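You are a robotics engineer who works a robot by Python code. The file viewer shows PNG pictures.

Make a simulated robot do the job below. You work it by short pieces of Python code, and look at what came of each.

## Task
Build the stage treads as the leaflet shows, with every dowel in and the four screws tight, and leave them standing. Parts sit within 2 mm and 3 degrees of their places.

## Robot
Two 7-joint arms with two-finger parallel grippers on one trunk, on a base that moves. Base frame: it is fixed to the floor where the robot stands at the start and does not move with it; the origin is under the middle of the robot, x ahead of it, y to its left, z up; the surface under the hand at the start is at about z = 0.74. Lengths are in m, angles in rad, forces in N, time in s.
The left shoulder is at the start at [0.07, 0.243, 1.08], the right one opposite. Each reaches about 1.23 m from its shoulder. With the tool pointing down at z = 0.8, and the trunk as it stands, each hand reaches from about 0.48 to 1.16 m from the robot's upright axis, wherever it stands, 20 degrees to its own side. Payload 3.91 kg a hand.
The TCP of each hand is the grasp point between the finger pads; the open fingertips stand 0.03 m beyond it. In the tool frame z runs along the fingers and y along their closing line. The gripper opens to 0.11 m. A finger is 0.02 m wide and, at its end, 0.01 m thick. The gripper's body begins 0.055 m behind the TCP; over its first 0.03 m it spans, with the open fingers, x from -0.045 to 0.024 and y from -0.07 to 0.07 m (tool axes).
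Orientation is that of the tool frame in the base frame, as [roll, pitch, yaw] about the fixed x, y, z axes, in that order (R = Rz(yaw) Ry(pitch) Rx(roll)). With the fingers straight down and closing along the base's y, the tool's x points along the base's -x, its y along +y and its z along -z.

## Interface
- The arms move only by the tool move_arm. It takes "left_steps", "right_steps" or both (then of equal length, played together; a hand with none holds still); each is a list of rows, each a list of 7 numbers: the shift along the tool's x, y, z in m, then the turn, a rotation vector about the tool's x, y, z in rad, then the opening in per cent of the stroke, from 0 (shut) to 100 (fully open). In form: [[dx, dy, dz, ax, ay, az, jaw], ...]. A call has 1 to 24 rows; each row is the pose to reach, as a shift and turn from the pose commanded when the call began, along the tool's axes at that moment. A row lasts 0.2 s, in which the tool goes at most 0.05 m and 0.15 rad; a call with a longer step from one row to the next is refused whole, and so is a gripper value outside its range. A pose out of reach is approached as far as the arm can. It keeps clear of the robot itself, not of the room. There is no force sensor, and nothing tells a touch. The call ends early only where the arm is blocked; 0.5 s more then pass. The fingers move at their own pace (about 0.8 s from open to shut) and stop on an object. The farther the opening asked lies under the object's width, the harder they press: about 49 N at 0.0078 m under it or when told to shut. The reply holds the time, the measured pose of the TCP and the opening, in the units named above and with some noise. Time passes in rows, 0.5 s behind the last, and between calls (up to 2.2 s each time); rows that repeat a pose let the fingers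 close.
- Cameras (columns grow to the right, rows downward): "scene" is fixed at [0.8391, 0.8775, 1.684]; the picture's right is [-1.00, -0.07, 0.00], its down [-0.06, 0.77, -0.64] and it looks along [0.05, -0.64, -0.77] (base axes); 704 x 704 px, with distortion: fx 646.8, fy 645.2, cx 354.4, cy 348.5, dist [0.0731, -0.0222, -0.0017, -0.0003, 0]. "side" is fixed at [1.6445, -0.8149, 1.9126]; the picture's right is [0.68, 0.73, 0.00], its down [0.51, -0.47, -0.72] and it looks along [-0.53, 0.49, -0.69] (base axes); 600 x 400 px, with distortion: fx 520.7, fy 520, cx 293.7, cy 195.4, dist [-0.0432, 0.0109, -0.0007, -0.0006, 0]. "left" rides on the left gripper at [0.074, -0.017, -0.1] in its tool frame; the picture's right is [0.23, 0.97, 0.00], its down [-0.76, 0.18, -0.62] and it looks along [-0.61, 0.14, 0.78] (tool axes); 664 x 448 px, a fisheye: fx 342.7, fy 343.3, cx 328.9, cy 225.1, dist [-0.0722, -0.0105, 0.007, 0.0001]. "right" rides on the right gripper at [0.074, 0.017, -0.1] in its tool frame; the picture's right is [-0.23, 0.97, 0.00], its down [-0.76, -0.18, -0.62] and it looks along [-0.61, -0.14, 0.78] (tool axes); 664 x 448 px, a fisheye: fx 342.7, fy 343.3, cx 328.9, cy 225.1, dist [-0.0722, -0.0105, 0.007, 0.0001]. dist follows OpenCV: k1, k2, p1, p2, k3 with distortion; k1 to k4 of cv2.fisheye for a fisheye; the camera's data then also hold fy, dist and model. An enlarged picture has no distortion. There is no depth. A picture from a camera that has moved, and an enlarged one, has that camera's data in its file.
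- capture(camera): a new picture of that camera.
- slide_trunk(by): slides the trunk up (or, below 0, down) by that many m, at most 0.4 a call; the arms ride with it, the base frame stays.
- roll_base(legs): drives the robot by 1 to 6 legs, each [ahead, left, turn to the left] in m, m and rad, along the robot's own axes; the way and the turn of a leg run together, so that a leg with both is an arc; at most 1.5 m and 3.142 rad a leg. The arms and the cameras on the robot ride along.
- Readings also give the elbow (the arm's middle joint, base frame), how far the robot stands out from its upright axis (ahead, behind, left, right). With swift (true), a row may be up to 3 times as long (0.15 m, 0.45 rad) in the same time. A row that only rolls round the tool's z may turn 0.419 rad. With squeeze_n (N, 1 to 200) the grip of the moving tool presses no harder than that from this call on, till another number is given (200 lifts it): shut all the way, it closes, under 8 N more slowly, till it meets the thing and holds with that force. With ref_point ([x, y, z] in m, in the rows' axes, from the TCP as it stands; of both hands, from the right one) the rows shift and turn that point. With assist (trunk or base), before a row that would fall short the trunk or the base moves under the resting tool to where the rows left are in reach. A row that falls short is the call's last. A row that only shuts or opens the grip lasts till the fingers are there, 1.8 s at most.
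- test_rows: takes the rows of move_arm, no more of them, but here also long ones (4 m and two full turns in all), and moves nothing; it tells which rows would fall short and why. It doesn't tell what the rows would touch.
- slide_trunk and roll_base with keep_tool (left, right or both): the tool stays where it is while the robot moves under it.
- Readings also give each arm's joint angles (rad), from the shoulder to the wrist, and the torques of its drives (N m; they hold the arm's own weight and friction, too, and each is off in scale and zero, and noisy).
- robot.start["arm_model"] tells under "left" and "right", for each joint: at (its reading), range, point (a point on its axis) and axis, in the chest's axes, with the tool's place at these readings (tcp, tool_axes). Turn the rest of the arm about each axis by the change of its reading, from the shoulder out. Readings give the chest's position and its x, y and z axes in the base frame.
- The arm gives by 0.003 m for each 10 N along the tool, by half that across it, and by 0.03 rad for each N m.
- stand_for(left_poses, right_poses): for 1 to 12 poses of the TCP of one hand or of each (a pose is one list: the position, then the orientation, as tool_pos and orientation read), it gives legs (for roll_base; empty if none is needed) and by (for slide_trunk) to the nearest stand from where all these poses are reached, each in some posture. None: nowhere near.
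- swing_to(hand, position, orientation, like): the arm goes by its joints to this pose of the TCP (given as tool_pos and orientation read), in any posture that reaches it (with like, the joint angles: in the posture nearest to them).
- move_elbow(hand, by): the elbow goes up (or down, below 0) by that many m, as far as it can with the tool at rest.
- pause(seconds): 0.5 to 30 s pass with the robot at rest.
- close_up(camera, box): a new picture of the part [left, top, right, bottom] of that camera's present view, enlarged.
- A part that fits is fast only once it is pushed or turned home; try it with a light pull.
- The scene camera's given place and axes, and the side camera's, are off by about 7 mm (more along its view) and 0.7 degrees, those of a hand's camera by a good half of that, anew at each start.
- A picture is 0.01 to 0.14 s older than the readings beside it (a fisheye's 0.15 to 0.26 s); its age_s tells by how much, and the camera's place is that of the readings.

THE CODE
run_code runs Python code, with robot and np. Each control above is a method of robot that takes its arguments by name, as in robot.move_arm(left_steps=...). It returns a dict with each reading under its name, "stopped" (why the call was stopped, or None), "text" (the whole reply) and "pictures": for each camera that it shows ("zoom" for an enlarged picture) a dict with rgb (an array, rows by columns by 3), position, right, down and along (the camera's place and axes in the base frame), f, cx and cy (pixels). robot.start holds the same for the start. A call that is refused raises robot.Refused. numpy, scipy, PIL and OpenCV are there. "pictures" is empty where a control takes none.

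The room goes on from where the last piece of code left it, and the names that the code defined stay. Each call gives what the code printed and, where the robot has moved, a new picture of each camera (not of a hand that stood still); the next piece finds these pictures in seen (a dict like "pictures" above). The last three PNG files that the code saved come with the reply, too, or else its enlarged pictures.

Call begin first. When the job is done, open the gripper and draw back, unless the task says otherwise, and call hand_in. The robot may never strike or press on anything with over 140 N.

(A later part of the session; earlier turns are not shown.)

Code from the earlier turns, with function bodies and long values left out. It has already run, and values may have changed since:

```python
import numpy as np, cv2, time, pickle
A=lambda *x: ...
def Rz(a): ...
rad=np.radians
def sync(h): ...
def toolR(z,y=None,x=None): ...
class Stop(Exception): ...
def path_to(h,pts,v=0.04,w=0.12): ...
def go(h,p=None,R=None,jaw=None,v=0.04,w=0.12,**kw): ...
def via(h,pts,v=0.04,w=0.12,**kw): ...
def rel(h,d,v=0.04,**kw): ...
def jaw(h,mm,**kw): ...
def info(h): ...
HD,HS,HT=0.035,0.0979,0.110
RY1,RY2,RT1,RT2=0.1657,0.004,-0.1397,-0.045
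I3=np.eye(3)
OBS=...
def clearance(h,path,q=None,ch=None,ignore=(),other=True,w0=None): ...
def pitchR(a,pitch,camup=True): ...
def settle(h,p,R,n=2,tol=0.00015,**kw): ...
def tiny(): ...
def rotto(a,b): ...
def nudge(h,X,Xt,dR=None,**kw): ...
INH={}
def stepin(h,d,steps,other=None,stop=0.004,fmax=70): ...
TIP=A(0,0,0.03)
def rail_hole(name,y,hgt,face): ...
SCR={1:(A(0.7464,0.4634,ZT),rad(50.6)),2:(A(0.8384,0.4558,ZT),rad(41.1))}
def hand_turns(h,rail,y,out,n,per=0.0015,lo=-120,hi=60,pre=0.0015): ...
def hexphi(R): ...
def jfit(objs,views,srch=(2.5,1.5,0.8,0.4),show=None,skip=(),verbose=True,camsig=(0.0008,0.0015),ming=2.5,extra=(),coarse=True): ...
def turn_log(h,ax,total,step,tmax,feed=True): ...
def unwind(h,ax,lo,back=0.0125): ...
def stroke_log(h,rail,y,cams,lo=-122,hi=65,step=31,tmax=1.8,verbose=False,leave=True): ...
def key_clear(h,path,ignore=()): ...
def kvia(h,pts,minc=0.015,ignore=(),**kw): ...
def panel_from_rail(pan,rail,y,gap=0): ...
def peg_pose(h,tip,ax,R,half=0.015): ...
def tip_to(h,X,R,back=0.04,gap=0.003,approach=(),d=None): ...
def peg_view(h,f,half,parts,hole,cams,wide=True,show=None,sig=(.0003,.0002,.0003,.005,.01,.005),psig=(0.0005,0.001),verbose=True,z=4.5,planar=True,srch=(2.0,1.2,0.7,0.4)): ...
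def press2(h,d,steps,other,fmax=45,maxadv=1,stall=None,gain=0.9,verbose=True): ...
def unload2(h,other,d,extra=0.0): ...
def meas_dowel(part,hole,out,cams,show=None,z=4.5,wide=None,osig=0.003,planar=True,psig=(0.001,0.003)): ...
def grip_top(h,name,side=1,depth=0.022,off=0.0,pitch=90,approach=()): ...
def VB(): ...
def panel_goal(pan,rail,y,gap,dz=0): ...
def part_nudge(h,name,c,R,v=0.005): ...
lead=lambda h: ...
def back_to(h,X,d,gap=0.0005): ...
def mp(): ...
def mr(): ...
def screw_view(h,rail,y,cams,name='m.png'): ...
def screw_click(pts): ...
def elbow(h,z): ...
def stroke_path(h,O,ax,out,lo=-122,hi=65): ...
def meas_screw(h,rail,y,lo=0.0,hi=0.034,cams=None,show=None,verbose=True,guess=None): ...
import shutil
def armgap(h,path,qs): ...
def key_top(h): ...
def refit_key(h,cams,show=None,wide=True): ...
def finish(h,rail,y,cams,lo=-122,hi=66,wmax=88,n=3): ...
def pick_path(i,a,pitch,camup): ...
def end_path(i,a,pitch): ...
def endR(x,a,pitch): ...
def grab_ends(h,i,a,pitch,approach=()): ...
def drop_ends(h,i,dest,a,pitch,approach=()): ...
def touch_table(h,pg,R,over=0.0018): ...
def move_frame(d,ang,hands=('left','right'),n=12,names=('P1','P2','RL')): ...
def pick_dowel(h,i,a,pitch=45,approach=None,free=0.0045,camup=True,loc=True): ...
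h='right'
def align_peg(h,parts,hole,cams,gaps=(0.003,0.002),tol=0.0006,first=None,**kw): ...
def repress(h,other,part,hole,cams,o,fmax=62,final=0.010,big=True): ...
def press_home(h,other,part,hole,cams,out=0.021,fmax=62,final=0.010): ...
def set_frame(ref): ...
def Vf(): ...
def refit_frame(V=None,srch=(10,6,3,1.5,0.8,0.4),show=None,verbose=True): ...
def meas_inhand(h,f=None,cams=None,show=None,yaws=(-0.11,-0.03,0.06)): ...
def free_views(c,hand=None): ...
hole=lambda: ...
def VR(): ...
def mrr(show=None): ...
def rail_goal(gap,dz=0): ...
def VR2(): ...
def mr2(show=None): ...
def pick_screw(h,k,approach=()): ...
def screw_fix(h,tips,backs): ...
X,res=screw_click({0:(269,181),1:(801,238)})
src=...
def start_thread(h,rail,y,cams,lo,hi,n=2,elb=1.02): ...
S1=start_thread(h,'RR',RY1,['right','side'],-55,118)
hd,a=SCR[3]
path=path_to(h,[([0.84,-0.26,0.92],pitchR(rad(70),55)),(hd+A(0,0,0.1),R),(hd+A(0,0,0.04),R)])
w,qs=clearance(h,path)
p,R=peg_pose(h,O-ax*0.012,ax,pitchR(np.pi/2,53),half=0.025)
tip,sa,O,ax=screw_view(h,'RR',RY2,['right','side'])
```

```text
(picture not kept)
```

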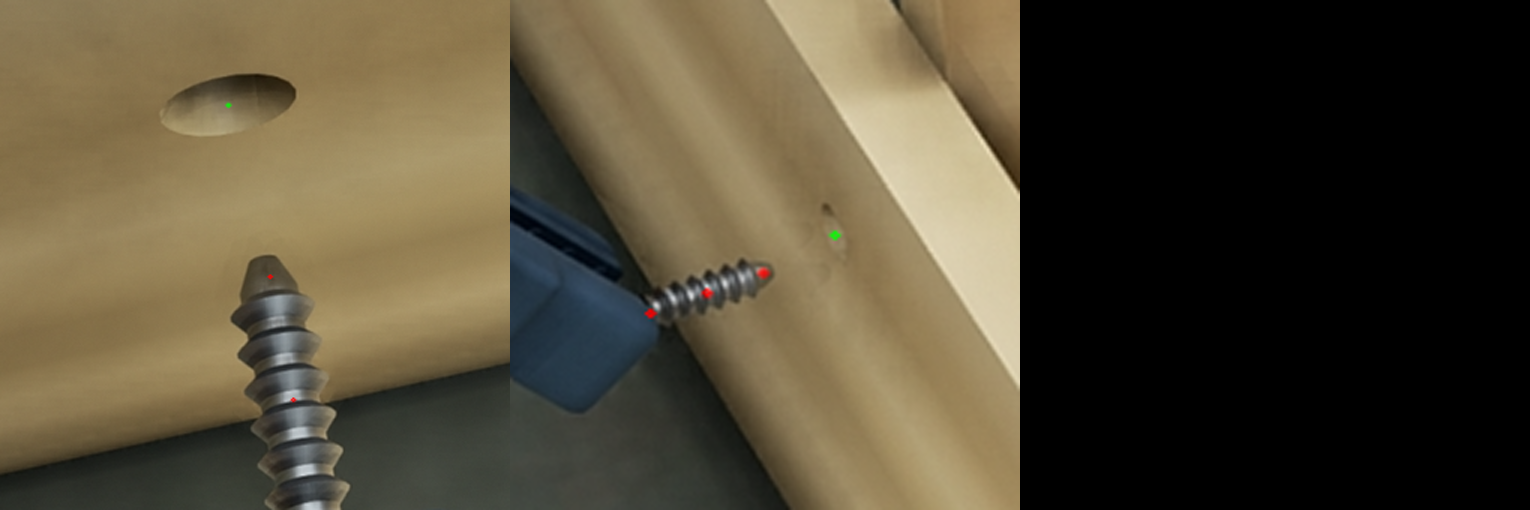

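```python
tiny()
tip,sa=screw_fix(h,{0:(262,257),1:(773,271)},{0:(308,500),1:(665,307)})
for gap in(0.005,0.003,0.0025,0.002):
    nudge(h,tip,O-ax*gap,rotto(sa,ax),v=0.005); tip,sa,O,ax=screw_view(h,'RR',RY2,['right','side'],'b.png'); dd=tip-O
    if np.linalg.norm(dd-ax*(dd@ax))<0.001: break
nudge(h,tip,O-ax*0.001,v=0.005); adv,lag=stepin(h,ax,[0.003]*5+[0.002]*7,'left',stop=0.005,fmax=11.5)
tip,sa,O,ax=screw_view(h,'RR',RY2,['right','side'],'b.png')
if (tip-O)@ax>0.0185: S2=start_thread(h,'RR',RY2,['right','side'],-55,118); print(S2)
```

```text
res [0.0093 0.0093] axis [ 0.799 -0.     0.601] [ 0.774 -0.008  0.633] c [ 3.   0.  34.9] [ 4.7 -0.3 36. ]
tip-hole [ 1.17 -9.89  2.73] axis err [ 1.  0. -6.] [(25, 35), (123, 125), (193, 293)]
tip-hole [-1.52  2.65 -2.4 ] axis err [2. 0. 4.] [(39, 52), (124, 125), (322, 326)]
tip-hole [ 0.17 -1.77 -0.06] axis err [2. 0. 3.] [(47, 58), (121, 122), (333, 338)]
cmd:adv 3.0:2.9/0.0(-1N) 6.0:6.9/0.0(-2N) 9.0:9.7/0.0(-1N) 12.0:11.1/0.0(1N) 15.0:15.3/0.0(0N) 17.0:16.4/0.0(-1N) 19.0:18.1/0.0(-0N) 21.0:22.4/0.0(0N) 23.0:23.6/0.0(-1N) 25.0:23.8/0.0(4N) 27.0:24.7/0.0(4N) 29.0:24.8/0.0(12N) lateral [ 1.6  0.  -1. ]
tip-hole [-0.61 21.33 -0.67] axis err [-9. -0.  3.] [(42, 47), (97, 102), (318, 324)]
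right p [ 0.7992 -0.0441  0.866 ] z [-0.014  1.    -0.   ] x [-0.001  0.     1.   ] w 20.4 err [0. 0. 0.] [0. 0. 0.] q [ 0.95  0.87 -1.48  1.83 -0.1   0.62 -2.05] elb [ 0.51 -0.63  1.02]
{('hand', 'table'): (0.0201, 12)} [ 0.74  0.76 -1.25  1.79 -0.41  0.62 -2.79] [ 1.28  0.74 -1.97  1.79  0.5   0.64 -0.5 ]
inl [(11, 17), (133, 135), (437, 444)] | d [-0.1, 0.0, 0.0, 0.0, 0.0, 0.5] [1.2, 0.3, 1.4, -1.0, 1.6, -2.1] | sd [0.15, 0.06, 0.01] [0.19, 0.1, 0.08]
out 35.30 off -1.2 score 5 hex 8 (17) [(11, 17), (133, 135), (437, 444)]
['w8.5 t-0.02', 'w8.2 t0.16']
inl [(9, 15), (134, 136), (431, 438)] | d [-0.3, 0.2, 0.0, 0.0, 0.0, -0.7] [0.5, -0.4, -0.1, -2.2, 1.4, -2.7] | sd [0.16, 0.06, 0.01] [0.19, 0.1, 0.08]
out 29.55 off -0.4 score 4 hex 6 (20) [(9, 15), (134, 136), (431, 438)]
(np.float64(0.02955000000000003), np.float64(6.0))
at 2240 s; pictures: scene, right, side, b.png, a.png, m.png
```

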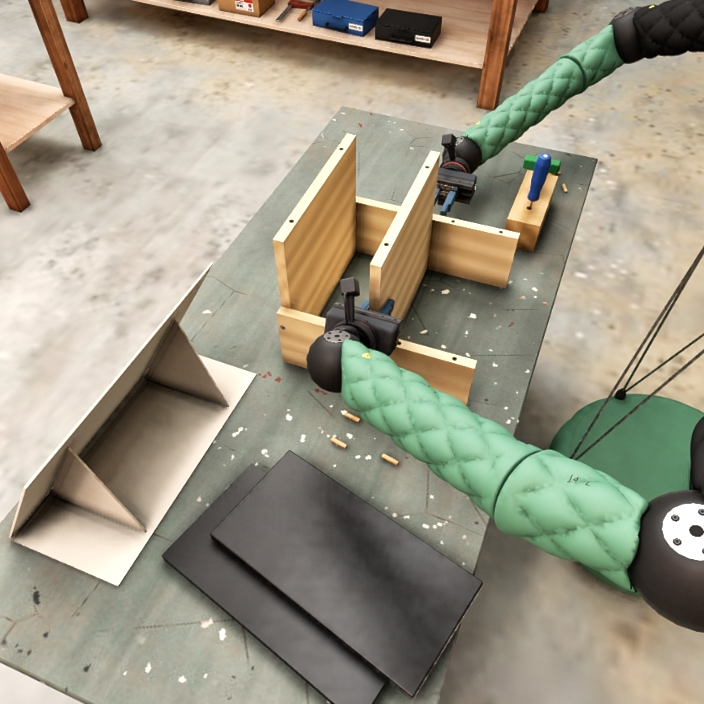

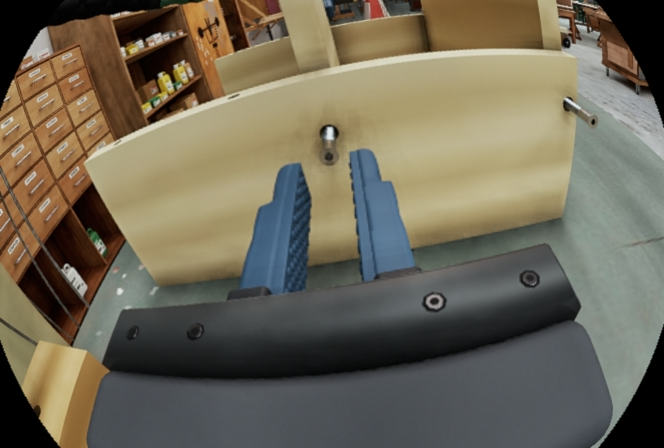

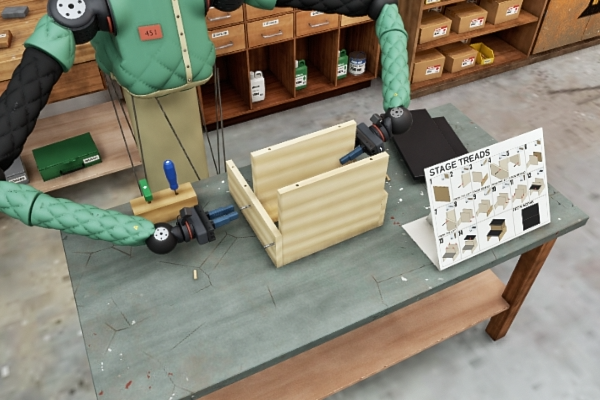

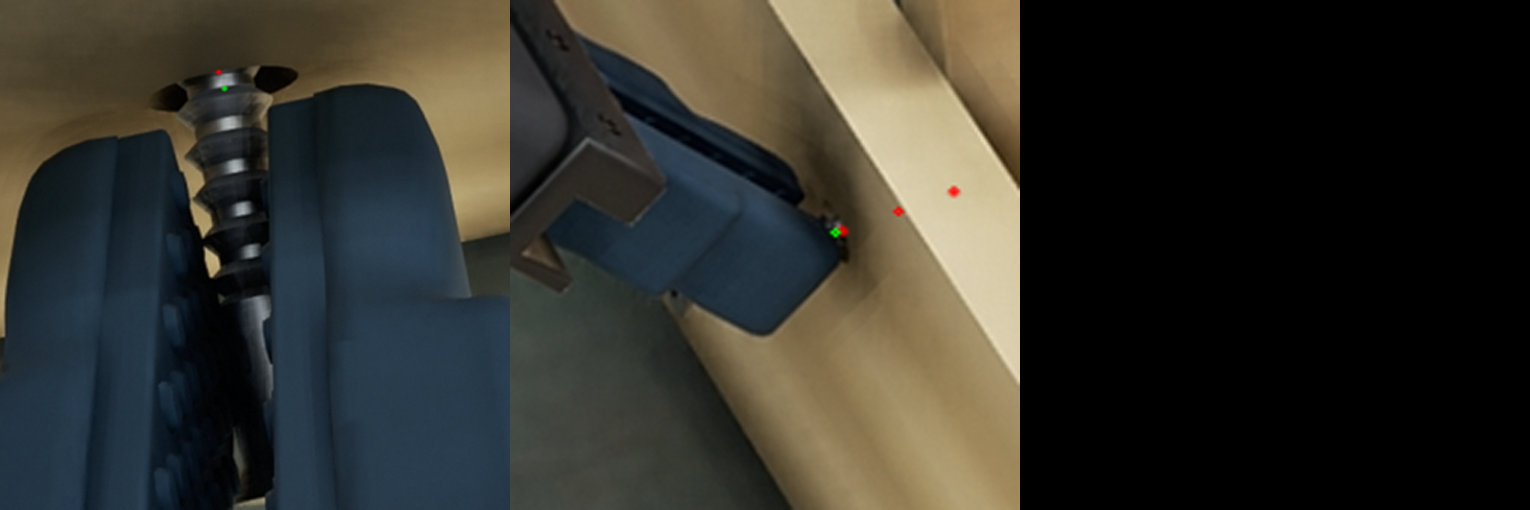

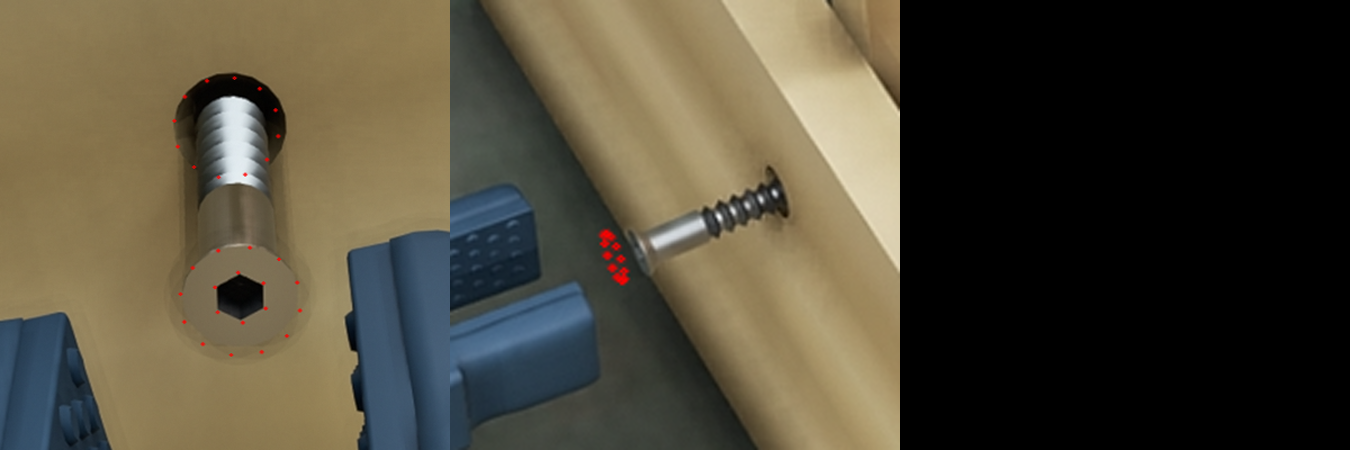

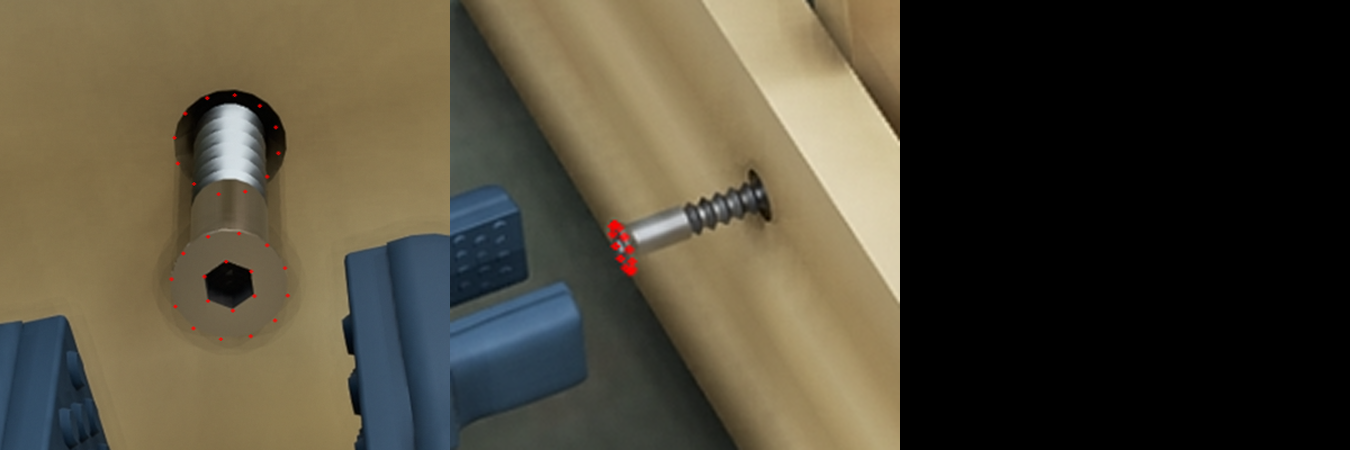

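```python
import os,subprocess
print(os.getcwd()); print(subprocess.run('ls -la /workdir/runs/start0 | head -50; wc /workdir/runs/start0/lib*.py; date',shell=True,capture_output=True,text=True).stdout)
s=open('/workdir/runs/start0/lib0.py').read()
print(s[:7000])
```

```text
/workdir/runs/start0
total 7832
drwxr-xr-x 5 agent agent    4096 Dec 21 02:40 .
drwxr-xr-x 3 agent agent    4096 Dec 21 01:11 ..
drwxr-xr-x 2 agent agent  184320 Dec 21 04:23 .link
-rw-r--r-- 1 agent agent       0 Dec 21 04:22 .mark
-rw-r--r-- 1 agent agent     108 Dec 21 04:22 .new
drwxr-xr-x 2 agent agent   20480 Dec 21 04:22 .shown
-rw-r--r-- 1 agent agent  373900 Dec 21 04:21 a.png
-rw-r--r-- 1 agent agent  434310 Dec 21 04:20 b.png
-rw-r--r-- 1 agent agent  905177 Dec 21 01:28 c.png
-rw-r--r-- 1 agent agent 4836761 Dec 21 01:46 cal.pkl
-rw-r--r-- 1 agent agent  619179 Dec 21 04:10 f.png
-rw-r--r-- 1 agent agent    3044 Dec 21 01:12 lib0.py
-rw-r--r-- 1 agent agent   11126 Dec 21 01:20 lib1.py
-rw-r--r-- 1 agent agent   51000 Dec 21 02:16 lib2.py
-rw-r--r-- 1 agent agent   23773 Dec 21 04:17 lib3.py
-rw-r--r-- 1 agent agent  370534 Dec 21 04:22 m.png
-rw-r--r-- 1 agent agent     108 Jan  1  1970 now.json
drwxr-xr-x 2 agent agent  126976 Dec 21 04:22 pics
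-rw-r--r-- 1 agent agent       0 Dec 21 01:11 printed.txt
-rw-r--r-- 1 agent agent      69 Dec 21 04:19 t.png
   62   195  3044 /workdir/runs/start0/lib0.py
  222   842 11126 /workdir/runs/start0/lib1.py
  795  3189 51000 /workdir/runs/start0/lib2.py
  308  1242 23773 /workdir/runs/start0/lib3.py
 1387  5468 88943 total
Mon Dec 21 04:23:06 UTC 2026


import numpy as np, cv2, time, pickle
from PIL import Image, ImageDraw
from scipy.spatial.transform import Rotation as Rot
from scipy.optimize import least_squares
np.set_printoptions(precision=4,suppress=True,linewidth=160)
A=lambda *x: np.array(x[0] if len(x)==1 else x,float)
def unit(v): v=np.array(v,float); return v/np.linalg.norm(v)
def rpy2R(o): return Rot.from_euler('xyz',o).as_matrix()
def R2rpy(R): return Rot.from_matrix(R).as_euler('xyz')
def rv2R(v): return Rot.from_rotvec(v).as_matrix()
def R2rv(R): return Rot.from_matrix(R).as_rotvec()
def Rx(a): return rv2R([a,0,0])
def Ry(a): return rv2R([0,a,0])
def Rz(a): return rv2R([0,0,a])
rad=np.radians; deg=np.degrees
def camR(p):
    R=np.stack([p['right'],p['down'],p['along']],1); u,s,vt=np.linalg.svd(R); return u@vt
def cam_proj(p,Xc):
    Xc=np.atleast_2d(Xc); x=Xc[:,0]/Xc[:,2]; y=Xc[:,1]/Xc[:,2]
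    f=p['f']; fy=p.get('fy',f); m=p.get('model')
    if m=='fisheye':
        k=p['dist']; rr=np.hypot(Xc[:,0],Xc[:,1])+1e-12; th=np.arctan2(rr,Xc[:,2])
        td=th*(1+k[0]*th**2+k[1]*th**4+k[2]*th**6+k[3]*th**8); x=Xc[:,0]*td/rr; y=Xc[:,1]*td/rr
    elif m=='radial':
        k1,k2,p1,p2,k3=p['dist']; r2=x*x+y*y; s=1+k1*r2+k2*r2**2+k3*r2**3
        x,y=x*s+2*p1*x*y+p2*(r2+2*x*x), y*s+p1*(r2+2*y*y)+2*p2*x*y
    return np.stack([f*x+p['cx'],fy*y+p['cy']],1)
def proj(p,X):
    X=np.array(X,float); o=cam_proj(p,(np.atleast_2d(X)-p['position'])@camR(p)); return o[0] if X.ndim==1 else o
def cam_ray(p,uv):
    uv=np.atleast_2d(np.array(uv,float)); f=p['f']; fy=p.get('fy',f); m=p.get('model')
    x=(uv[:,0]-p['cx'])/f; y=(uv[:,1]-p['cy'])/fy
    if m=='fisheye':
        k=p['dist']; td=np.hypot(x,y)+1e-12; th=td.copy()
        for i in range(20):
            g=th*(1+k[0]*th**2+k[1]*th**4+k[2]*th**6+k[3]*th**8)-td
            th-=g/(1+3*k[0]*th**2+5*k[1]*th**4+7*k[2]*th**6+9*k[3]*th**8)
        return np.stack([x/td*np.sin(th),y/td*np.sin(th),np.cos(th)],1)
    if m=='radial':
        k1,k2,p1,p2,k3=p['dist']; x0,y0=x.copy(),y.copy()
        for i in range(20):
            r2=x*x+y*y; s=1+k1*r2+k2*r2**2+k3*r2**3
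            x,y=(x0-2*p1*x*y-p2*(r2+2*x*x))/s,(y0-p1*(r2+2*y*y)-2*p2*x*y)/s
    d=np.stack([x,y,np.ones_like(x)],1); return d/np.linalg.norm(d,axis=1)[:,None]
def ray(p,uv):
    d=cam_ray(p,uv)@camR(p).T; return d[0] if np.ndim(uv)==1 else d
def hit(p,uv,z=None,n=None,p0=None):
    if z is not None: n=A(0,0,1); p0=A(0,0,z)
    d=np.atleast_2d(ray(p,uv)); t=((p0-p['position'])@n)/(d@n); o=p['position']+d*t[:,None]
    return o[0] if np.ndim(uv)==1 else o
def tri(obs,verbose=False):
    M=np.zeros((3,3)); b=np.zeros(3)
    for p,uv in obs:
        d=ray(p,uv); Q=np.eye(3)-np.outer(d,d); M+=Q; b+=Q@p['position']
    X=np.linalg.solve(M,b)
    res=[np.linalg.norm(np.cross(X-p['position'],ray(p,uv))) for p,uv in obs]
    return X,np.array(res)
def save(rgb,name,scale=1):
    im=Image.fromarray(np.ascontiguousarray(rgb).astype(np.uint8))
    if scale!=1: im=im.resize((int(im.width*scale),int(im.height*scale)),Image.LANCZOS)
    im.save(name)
at 2240 s; pictures: none, as the robot has not moved
```

View /workdir/runs/start0/lib3.py

```text
   100	    (dc,dR),(c,Rp)=best[2]; OBS[part]=(c,Rp,OBS[part][2]); H,hax=hole(); end=dc-dR[:,2]*0.015; o=-(end-H)@hax
   101	    print('dowel out %.2f'%(o*1000),'lateral',((end-H+hax*o)*1000).round(2),best[3]); return o,end
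   102	
   103	def grip_top(h,name,side=1,depth=0.022,off=0.0,pitch=90,approach=()):
   104	    c,R,d=OBS[name]; x=R[:,0]*np.sign(R[:,0]@A(0,side,0)); Rg=pitchR(np.arctan2(x[1],x[0]),pitch); pg=c+x*off+A(0,0,d[2]/2-depth)-Rg[:,1]*FY[h]
   105	    via(h,list(approach)+[(pg+A(0,0,0.075),Rg,40)]); sync(h); settle(h,pg+A(0,0,0.075),Rg,1); go(h,CMD[h][0]-A(0,0,0.075),v=0.02,touch=[name]); settle(h,pg,Rg,2,tol=0.0005)
   106	    jaw(h,0,safe=False,squeeze_n=200); sync(h); attach(h,name); info(h)
   107	
   108	def panel_goal(pan,rail,y,gap,dz=0):
   109	    sv=OBS[pan]; panel_from_rail(pan,rail,y,gap); c,R,d=OBS[pan]; OBS[pan]=sv; return c+A(0,0,dz),R
   110	def part_nudge(h,name,c,R,v=0.005):
   111	    c0,R0,_=OBS[name]; nudge(h,c0,c,R@R0.T,v=v); follow(h)
   112	lead=lambda h:P(h)+RR(h)@A(0.0096,0,0.03)
   113	def back_to(h,X,d,gap=0.0005):
   114	    for i in range(2): rel(h,(A(X)-A(d)*gap)-lead(h),v=0.012,safe=False)
   115	
   116	def screw_view(h,rail,y,cams,name='m.png'):
   117	    O,ax=rail_hole(rail,y,HS,1); V=[look(c,O-ax*0.015,4.5 if c==h else 6) for c in cams]+[look(h,O,1.6)]
   118	    (c,Rp),=jfit([o_part(rail,0.0005,0.001,planar=True)],V,verbose=False); OBS[rail]=(c,Rp,OBS[rail][2]); O,ax=rail_hole(rail,y,HS,1)
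   119	    t,R=jfit.tool[h]; cc=t+R@INH[h][0]; a=R@INH[h][1]; V=[truecam(q) for q in V[:-1]]; screw_view.V=V; ims=[]; screw_view.org=[]
   120	    for q in V:
   121	        q2=dict(q); q2['rgb']=mark(q,[cc+a*s for s in(0.025,0.015,0.005)],r=1); im=mark(q2,[O],(0,255,0),r=1); q2['rgb']=im; s=170 if q['cam']==h else 85
   122	        u=proj(q,O-ax*0.012).astype(int); H,W=im.shape[:2]; screw_view.org.append((np.clip(u[0]-s,0,W-2*s),np.clip(u[1]-s,0,H-2*s),510/(2*s))); ims.append(crop(q2,O-ax*0.012,s,510))
   123	    mosaic(ims,name,3); tip=cc+a*0.025; print('tip-hole',((tip-O)*1000).round(2),'axis err',(np.cross(ax,a)*1000).round(0),fit.inl); return tip,a,O,ax
   124	def screw_click(pts):
   125	    return tri([(screw_view.V[k],((x-510*k+0.5)/screw_view.org[k][2]-0.5+screw_view.org[k][0],(y+0.5)/screw_view.org[k][2]-0.5+screw_view.org[k][1])) for k,(x,y) in pts.items()])
   126	
   127	def elbow(h,z):
   128	    for i in range(2):
   129	        by=z-ST[h+'_elbow'][2]
   130	        if abs(by)>0.01: r=upd(robot.move_elbow(hand=h,by=float(by)))
   131	    sync(h); info(h)
   132	def stroke_path(h,O,ax,out,lo=-122,hi=65):
   133	    return [key_pose(h,O-ax*out,hexframe(ax,a+30))+(68.5,) for a in np.linspace(lo,hi,8)]
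   134	def meas_screw(h,rail,y,lo=0.0,hi=0.034,cams=None,show=None,verbose=True,guess=None):
   135	    O,ax=rail_hole(rail,y,HS,1); X=O-ax*(lo+hi)*0.3; V=[look(c,X,5.5 if c==h else 6) for c in (cams or [h,'scene' if h=='left' else 'side'])]+[look(h,O,1.6)]
   136	    (c,Rp),=jfit([o_part(rail,0.0007,0.001,planar=True)],V,verbose=verbose); OBS[rail]=(c,Rp,OBS[rail][2]); O,ax=rail_hole(rail,y,HS,1)
   137	    q=truecam(V[0]); sc,s,off=head_scan(q,O,ax,lo,hi); side=unit(np.cross(ax,O-q['position'])); hd=O-ax*s+side*off
   138	    hx=hex_angle(q,hd,ax); meas_screw.V=V; meas_screw.q=q; meas_screw.hex=hx[1]; meas_screw.head=hd
   139	    e1,e2=perp(ax); a=np.linspace(0,2*np.pi,12,endpoint=False)[:,None]; up=A(0,0,1); rt=np.cross(ax,up); an=rad(hx[1]+60*np.arange(6))[:,None]; ring=np.cos(a)*e1+np.sin(a)*e2
   140	    meas_screw.im=mark(q,np.vstack([hd+ring*0.005,O+ring*0.0051,hd+up*hx[2]+rt*hx[3]+0.00231*(np.cos(an)*up+np.sin(an)*rt)]),r=1)
   141	    ims=[dict(q,rgb=meas_screw.im)]+[dict(v,rgb=mark(v,hd+ring*0.005,r=1)) for v in V[1:-1]]; mosaic([crop(v,O-ax*s*0.6,200 if k==0 else 90,450) for k,v in enumerate(ims)],'m.png',3)
   142	    if verbose: print('out %.2f off %.1f score %.0f hex %.0f (%.0f)'%(s*1000,off*1000,sc,hx[1],hx[0]),fit.inl)
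   143	    return s,O,ax
   144	
   145	def key_top(h):
   146	    q=look(h,TTOP,4); im=q['rgb'].astype(int); m=((im.min(2)>150)&(im.max(2)-im.min(2)<30)).astype(np.uint8); n,lab,st,cen=cv2.connectedComponentsWithStats(m); uv=proj(q,TTOP)
   147	    k=min([k for k in range(1,n) if st[k,4]>200],key=lambda k:np.linalg.norm(cen[k]-uv)); X=hit(q,cen[k],0.8755)
   148	    s=0.11; res=0.0003; im=patch(q,X,s,res,0.872).astype(int); g=((im[...,1]>im[...,0]*1.6)&(im[...,1]>im[...,2]*1.3)).astype(np.uint8); ys,xs=np.where(g); r=cv2.minAreaRect(np.stack([xs,ys],1).astype(np.float32)); b=cv2.boxPoints(r)
   149	    e=max([b[1]-b[0],b[2]-b[1]],key=np.linalg.norm); return X,wrap(np.arctan2(-e[0],-e[1]),np.pi)
   150	def refit_key(h,cams,show=None,wide=True):
   151	    p,R=pose(h); V=[look(c,p+R@(KEY[h][0]*(0.8 if c==h else 0.55)),4.5 if c==h else 6) for c in cams]
   152	    for sr,s in(((4,2.5,1.2,0.6),1),((1.2,0.6,0.4),0.3)):
   153	        ok=o_key(h,[.002*s,.002*s,.001*s,.02*s,.02*s,.02]); ok['f']=key_full; (kc,kR),=jfit([ok],V,srch=sr,show=show,coarse=False); set_key(h,kc,kR)
   154	    print('key',(KEY[h][0]*1000).round(1),KEY[h][1][:,2].round(3)); return kc,kR
   155	
   156	def finish(h,rail,y,cams,lo=-122,hi=66,wmax=88,n=3):
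   157	    for k in range(n):
   158	        ax,dep,th,out0=engage(h,rail,y,cams,lo); t0=tau(h); w0=0; rel(h,ax*0.001,safe=False); done=0; log=[]; w=0
   159	        while done<hi-th-0.5:
   160	            left=out0-0.003*max(done-7,0)/360
   161	            a=3 if w<-50 else (7.8 if left<0.0008 else 23); a=min(a,hi-th-done)
   162	            key_turn(h,ax,rad(a),0.003*a/360,check=False); done+=a; w=err(h)[1]@ax; log.append('%.0f:%.1f/%.0f'%(done,(tau(h)-t0)[6],w))
   163	            if w<-wmax: break
   164	        print('out %.2f from %.0f |'%(out0*1000,th),' '.join(log)); tight=w<-wmax
   165	        for i in range(8):
   166	            if err(h)[1]@ax>-14: break
   167	            key_turn(h,ax,rad(-1.5) if err(h)[1]@ax>-40 else rad(-2.5),0,check=False)
   168	        key_turn(h,ax,rad(-1.5),0,check=False); SC['out']=out0-0.003*(done-8)/360; SC['phi']=(key_angle(h)+29)%60
   169	        rel(h,-ax*0.0125,v=0.006,safe=False)
   170	        if tight: return True
   171	        key_turn(h,ax,rad(lo-key_angle(h)),0)
   172	    return False
   173	
   174	def endR(x,a,pitch):
   175	    a=x[2]+np.pi/2+np.round((rad(a)-x[2]-np.pi/2)/np.pi)*np.pi; return a,pitchR(a,pitch)
   176	def touch_table(h,pg,R,over=0.0018):
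   177	    sync(h); settle(h,pg+A(0,0,0.012),R,2,tol=0.0005); rel(h,[0,0,-0.007],v=0.008,safe=False); t0=tau(h); p0=P(h); c0=CMD[h][0].copy()
   178	    for n in range(1,12):
   179	        go(h,c0-A(0,0,0.001*n),safe=False); lag=0.001*n-(p0-P(h))[2]; F=-force(h,t0)[2]
   180	        if lag>over and P(h)[2]<pg[2]+0.003: break
   181	    print('touch dz %.1f lag %.1f F %.0f'%((P(h)[2]-pg[2])*1000,lag*1000,F),end=' ')
   182	def grab_ends(h,i,a,pitch,approach=()):
   183	    x=DWL[i]; a,R=endR(x,a,pitch); pg=A(x[0],x[1],ZT)-hdir(a)*(0.003 if pitch<85 else 0.0096)-R@corner()-R[:,1]*FY[h]
   184	    via(h,list(approach)+[(pg+A(0,0,0.06),R,41),(pg+A(0,0,0.012),R)]); touch_table(h,pg,R); rel(h,[0,0,0.0025],safe=False)
   185	    jaw(h,0,squeeze_n=20,safe=False); w=width(h); z=P(h)[2]-pg[2]; rel(h,[0,0,0.04],v=0.015,safe=False); print('grip %.1f %.1f z %.1f'%(w*1000,width(h)*1000,z*1000)); return z
   186	def drop_ends(h,i,dest,a,pitch,approach=()):
   187	    R=pitchR(rad(a),pitch); pg=A(dest[0],dest[1],ZT)-hdir(rad(a))*(0.003 if pitch<85 else 0.0096)-R@corner()-R[:,1]*FY[h]
   188	    via(h,list(approach)+[(pg+A(0,0,0.06),R),(pg+A(0,0,0.012),R)]); touch_table(h,pg,R); rel(h,[0,0,0.001],safe=False); jaw(h,33,safe=False); jaw(h,42,safe=False,squeeze_n=200); rel(h,[0,0,0.05],v=0.015,safe=False)
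   189	    DWL[i]=A(dest[0],dest[1],wrap(rad(a)+np.pi/2,np.pi)); print()
   190	
   191	def touch_table(h,pg,R,over=0.0018):
   192	    sync(h); settle(h,pg+A(0,0,0.012),R,2,tol=0.0005); rel(h,[0,0,-0.006],v=0.008,safe=False); t0=tau(h); p0=P(h); c0=CMD[h][0].copy()
   193	    for n in range(1,13):
   194	        go(h,c0-A(0,0,0.001*n),safe=False); lag=0.001*n-(p0-P(h))[2]; F=-force(h,t0)[2]
   195	        if lag>over and (F>4.5 or lag>0.0035): break
   196	    print('touch dz %.1f lag %.1f F %.0f'%((P(h)[2]-pg[2])*1000,lag*1000,F),end=' ')
   197	
   198	def move_frame(d,ang,hands=('left','right'),n=12,names=('P1','P2','RL')):
	< truncated lines 199-209 >
   210	    jaw(h,0,squeeze_n=200,safe=False); p,R=pose(h); w=width(h); rel(h,[0,0,0.03],v=0.015,safe=False); print('grip %.1f %.1f'%(w*1000,width(h)*1000))
   211	    cc=R.T@(A(x[0],x[1],ZT+DR)-A(p[0],p[1],pg[2]+0.0002)); cc[1]=FY[h]; INH[h]=(cc,unit((R.T@hdir(a))*A(1,0,1))); print(INH[h])
   212	
   213	def meas_inhand(h,f=None,cams=None,show=None,yaws=(-0.12,-0.05,0.02,0.09)):
   214	    f=f or f_dowel; t,ax=INH[h]; p,R=pose(h); V=[look(c,p+R@t,4.5 if c==h else 6) for c in (cams or [h,'side','scene'])]; best=[]; ax=unit(ax*A(1,0,1)); Y=A(0,1,0)
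   215	    for yw in yaws:
   216	        o=o_held(h,f,A(t[0],FY[h]*0.6+0.006*yw,t[2]),unit(ax+Y*yw),(.001,.001,.001,.04,.04,.04)); o['hand']=h
   217	        (dc,dR),=jfit([o],V,verbose=False,coarse=False,srch=(2.5,1.5,0.8,0.4),camsig=(0.0012,0.001)); pt,Rt=jfit.tool[h]; best.append((fit.inl[0][0]*2+sum(a for a,b in fit.inl[1:]),Rt.T@(dc-pt),Rt.T@dR[:,2],fit.inl))
   218	    b=max(best,key=lambda b:b[0]); (dc,dR),=jfit([o_held(h,f,b[1],b[2],(.0007,.0004,.0007,.02,.02,.02))],V,verbose=False,srch=(1.5,0.8,0.4),camsig=(0.0012,0.001),show=show); pt,Rt=jfit.tool[h]
   219	    INH[h]=(Rt.T@(dc-pt),Rt.T@dR[:,2]); print('inhand',(INH[h][0]*1000).round(2),INH[h][1].round(3),fit.inl)
   220	
   221	def align_peg(h,parts,hole,cams,gaps=(0.003,0.002),tol=0.0006,first=None,**kw):
   222	    tip,dax,H,hax=first or peg_view(h,f_dowel,0.015,parts,hole,cams,verbose=False,**kw)
   223	    for k,gap in enumerate(list(gaps)+[gaps[-1]]*2):
   224	        nudge(h,tip,H-hax*gap,rotto(dax,hax),v=0.006); tip,dax,H,hax=peg_view(h,f_dowel,0.015,parts,hole,cams,verbose=False,show='a.png',**kw); d=tip-H
   225	        if np.linalg.norm(d-hax*(d@hax))<tol*(1 if k<2 else 1.5) and -(d@hax)<0.004: break
   226	    return tip,dax,H,hax
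   227	
   228	LEAD={k:A(0.0085,FY[k]*0.6,0.03) for k in FY}
   229	def press_home(h,other,part,hole,cams,out=0.022,fmax=47,final=0.010):
   230	    H,hax=hole(); unload2(h,other,hax); jaw(h,22,safe=False); R0=CMD[h][1]; rel(h,-hax*0.014+A(0,0,0.02),v=0.01,safe=False)
   231	    o,end=meas_dowel(part,hole,out,cams,wide=h); H,hax=hole(); Rp=pitchR(np.arctan2(hax[1],hax[0]),25); p=end-Rp@LEAD[h]
   232	    via(h,[(P(h)-hax*0.02,None),(p-hax*0.015,Rp,0)]); jaw(h,0,safe=False); sync(h); settle(h,p-hax*0.003,Rp,2)
   233	    press2(h,hax,[0.002]*2+[0.003]*16,other,fmax=fmax); im=look(h,H,4.5)
   234	    unload2(h,other,hax,extra=0.002); rel(h,-hax*0.012+A(0,0,0.01),v=0.01,safe=False); go(h,P(h)+A(0,0,0.022),pitchR(np.arctan2(hax[1],hax[0]),45),jaw=20,touch='all')
   235	    shift(part,hax*press2.log[-1][2]); o,end=meas_dowel(part,hole,final+0.001,cams,show='f.png',wide=h,psig=(0.002,0.008)); mosaic([im],'m.png',1,400); return o
   236	
   237	def repress(h,other,part,hole,cams,o,fmax=62,final=0.010,big=True):
   238	    H,hax=hole(); end=H-hax*o; Rp=pitchR(np.arctan2(hax[1],hax[0]),25); p=end-Rp@LEAD[h]
   239	    via(h,[(P(h)-hax*0.02,None),(p-hax*0.015,Rp,0)]); jaw(h,0,safe=False); sync(h); settle(h,p-hax*0.003,Rp,2)
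   240	    press2(h,hax,[0.003]*2+([0.005]*2 if big else [])+[0.003]*18,other,fmax=fmax)
   241	    unload2(h,other,hax,extra=0.002); rel(h,-hax*0.012+A(0,0,0.01),v=0.01,safe=False); go(h,P(h)+A(0,0,0.022),pitchR(np.arctan2(hax[1],hax[0]),45),jaw=20,touch='all')
   242	    shift(part,hax*press2.log[-1][2]); o,end=meas_dowel(part,hole,final,cams,show='f.png',wide=h,psig=(0.002,0.008),osig=0.0015); return o
   243	def press_home(h,other,part,hole,cams,out=0.021,fmax=62,final=0.010):
   244	    H,hax=hole(); unload2(h,other,hax); jaw(h,22,safe=False); rel(h,-hax*0.014+A(0,0,0.02),v=0.01,safe=False)
   245	    o,end=meas_dowel(part,hole,out,cams,wide=h); return repress(h,other,part,hole,cams,o,fmax,final,False)
   246	
   247	FRAME=['RL','P2','P1']
   248	def set_frame(ref):
   249	    """put the other joined parts where they belong relative to part ref"""
   250	    if ref!='RL':
   251	        c,R,d=OBS[ref]
   252	        if ref=='RR': panel_from_rail('P2','RR',RY2); ref='P2'
   253	        rail_from_panel('RL',ref,RY2 if ref=='P2' else RY1); level('RL')
   254	    panel_from_rail('P2','RL',RY2); panel_from_rail('P1','RL',RY1)
   255	    if 'RR' in FRAME: rail_from_panel('RR','P2',RY2)
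   256	def Vf():
   257	    c=(OBS['P1'][0]+OBS['P2'][0])/2; return [look('scene',c+A(-0.06,0.03,-0.02),2.3),look('side',c+A(-0.03,0,0),2.4)]
   258	def refit_frame(V=None,srch=(10,6,3,1.5,0.8,0.4),show=None,verbose=True):
   259	    V=V or Vf(); c0=(OBS['P1'][0]+OBS['P2'][0])/2; rel_={k:(OBS[k][0]-c0,OBS[k][1]) for k in FRAME}
   260	    def f(c,R,q):
   261	        bx={k:(c+R@t,R@Rk,OBS[k][2]) for k,(t,Rk) in rel_.items()}; cv=[]
   262	        for k,b in bx.items():
   263	            for e in part_curves(k,b[0],b[1],q): e['mask']=~occl(e['P'],q['position'],[x for kk,x in bx.items() if kk!=k],0.0008); cv.append(e)
   264	        return cv
   265	    (c,R),=jfit([dict(f=f,c=c0,R=I3,sig=[.005,.005,1e-5,1e-5,1e-5,.02])],V,srch=srch,skip=FRAME,show=show,verbose=False)
   266	    for k,(t,Rk) in rel_.items(): OBS[k]=(c+R@t,R@Rk,OBS[k][2])
   267	    if verbose: O,ax=rail_hole('RL',RY2,HS,1); print('frame moved',((c-c0)*1000).round(1)[:2],'%.1f'%(R2rv(R)[2]*1000),'u_mid,v_L',O[:2].round(4),'yaw %.1f'%(ax[0]*1000),fit.inl)
   268	
   269	def meas_inhand(h,f=None,cams=None,show=None,yaws=(-0.11,-0.03,0.06)):
   270	    f=f or f_dowel; t,ax=INH[h]; p,R=pose(h); V=[look(c,p+R@t,4.5 if c==h else 6) for c in (cams or [h,'side','scene'])]; best=[]; ax=unit(ax*A(1,0,1)); Y=A(0,1,0)
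   271	    # how far the free end stands out, from the hand camera
   272	    q=V[0]; im=q['rgb'].astype(float); s=np.arange(0.005,0.026,0.0002); pts=(t*A(1,0,1))+ax*s[:,None]; fr=[]
   273	    for y in np.arange(-0.004,0.0051,0.001):
   274	        uv=np.round(proj(q,p+(pts+Y*y)@R.T)).astype(int); c=im[np.clip(uv[:,1],0,im.shape[0]-1),np.clip(uv[:,0],0,im.shape[1]-1)]; fr.append(((c[:,0]-c[:,2])>0.2*c[:,0])&(c[:,0]>c[:,1]*1.04))
   275	    m=np.sum(fr,0)>=3
   276	    if m.any() and not m[-1]: t=t+ax*(s[np.where(m)[0][-1]]-0.0157)
   277	    for yw in yaws:
   278	        o=o_held(h,f,A(t[0],FY[h]*0.6+0.006*yw,t[2]),unit(ax+Y*yw),(.001,.001,.001,.04,.04,.04))
   279	        (dc,dR),=jfit([o],V,verbose=False,coarse=False,srch=(2.5,1.5,0.8,0.4),camsig=(0.0012,0.001)); pt,Rt=jfit.tool[h]; best.append((fit.inl[0][0]*2+sum(a for a,b in fit.inl[1:]),Rt.T@(dc-pt),Rt.T@dR[:,2],fit.inl))
   280	    b=max(best,key=lambda b:b[0]); (dc,dR),=jfit([o_held(h,f,b[1],b[2],(.0007,.0004,.0007,.02,.02,.02))],V,verbose=False,srch=(1.5,0.8,0.4),camsig=(0.0012,0.001),show=show); pt,Rt=jfit.tool[h]
   281	    INH[h]=(Rt.T@(dc-pt),Rt.T@dR[:,2]); print('inhand',(INH[h][0]*1000).round(2),INH[h][1].round(3),fit.inl)
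   282	def free_views(c,hand=None):
   283	    m=occmask(); X=np.array([[c[0]+a,c[1]+b,ZT+0.004] for a in(-0.018,0,0.018) for b in(-0.018,0,0.018)]); V=[]
   284	    for cam in('scene','side'):
   285	        q=look(cam,[c[0],c[1],ZT],6)
   286	        if m(X,q).all(): V.append(q)
   287	    return V
   288	
   289	def pick_screw(h,k,approach=()):
   290	    hd,a=SCR[k]; R=pitchR(a,55); c=hd+hdir(a)*0.012; pg=A(c[0],c[1],ZT)-R@corner()-R[:,1]*FY[h]*0.6
   291	    via(h,list(approach)+[(pg+A(0,0,0.05),R,20/1.1),(pg+A(0,0,0.012),R)]); touch_table(h,pg,R); rel(h,[0,0,0.0012],safe=False)
   292	    jaw(h,0,squeeze_n=200,safe=False); t=pose(h); w=width(h); rel(h,[0,0,0.03],v=0.015,safe=False); print('grip %.1f %.1f'%(w*1000,width(h)*1000)); screw_in_hand(h,t,hd,a)
   293	
   294	def screw_fix(h,tips,backs):
   295	    X,res=screw_click(tips); ns=[]
   296	    for k in tips:
   297	        f=lambda x,y:ray(screw_view.V[k],((x-510*k+0.5)/screw_view.org[k][2]-0.5+screw_view.org[k][0],(y+0.5)/screw_view.org[k][2]-0.5+screw_view.org[k][1])); ns.append(unit(np.cross(f(*tips[k]),f(*backs[k]))))
   298	    t,R=jfit.tool[h]; a=unit(np.cross(*ns[:2])); a*=np.sign(a@(R@INH[h][1])); old=INH[h]; INH[h]=(R.T@(X-a*0.025-t),R.T@a); print('res',res*1000,'axis',old[1].round(3),INH[h][1].round(3),'c',(old[0]*1000).round(1),(INH[h][0]*1000).round(1)); return X,a
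   299	
   300	def start_thread(h,rail,y,cams,lo,hi,n=2,elb=1.02):
   301	    O,ax=rail_hole(rail,y,HS,1); rel(h,-ax*0.003,safe=False); jaw(h,20,safe=False); rel(h,-ax*0.02+A(0,0,0.03),v=0.012,safe=False); rel(h,-ax*0.03,safe=False)
   302	    Rh=toolR(ax,x=[0,0,1]); ph=O-ax*0.047-Rh@TIP
   303	    via(h,[(ph-ax*0.02+A(0,0,0.03),Rh)]); elbow(h,elb); go(h,ph,Rh); settle(h,ph,Rh,1)
   304	    w,qs=clearance(h,[(ph+ax*0.022,Rh@Rz(rad(a)),18) for a in list(np.linspace(0,lo,4))+list(np.linspace(lo,hi,9))]); print({k:v for k,v in w.items() if v[0]<0.025},qs[3].round(2),qs[-1].round(2))
   305	    if any(v[0]<0.008 for v in w.values()): raise Stop('tight')
   306	    out,O,ax=meas_screw(h,rail,y,0.026,0.036,cams=cams); shutil.copy('m.png','a.png')
   307	    hand_turns(h,rail,y,min(out,0.030),n,lo=lo,hi=hi); settle(h,ph,Rh,1)
   308	    out,O,ax=meas_screw(h,rail,y,0.024,0.034,cams=cams); return out,meas_screw.hex
[309 lines total]
```

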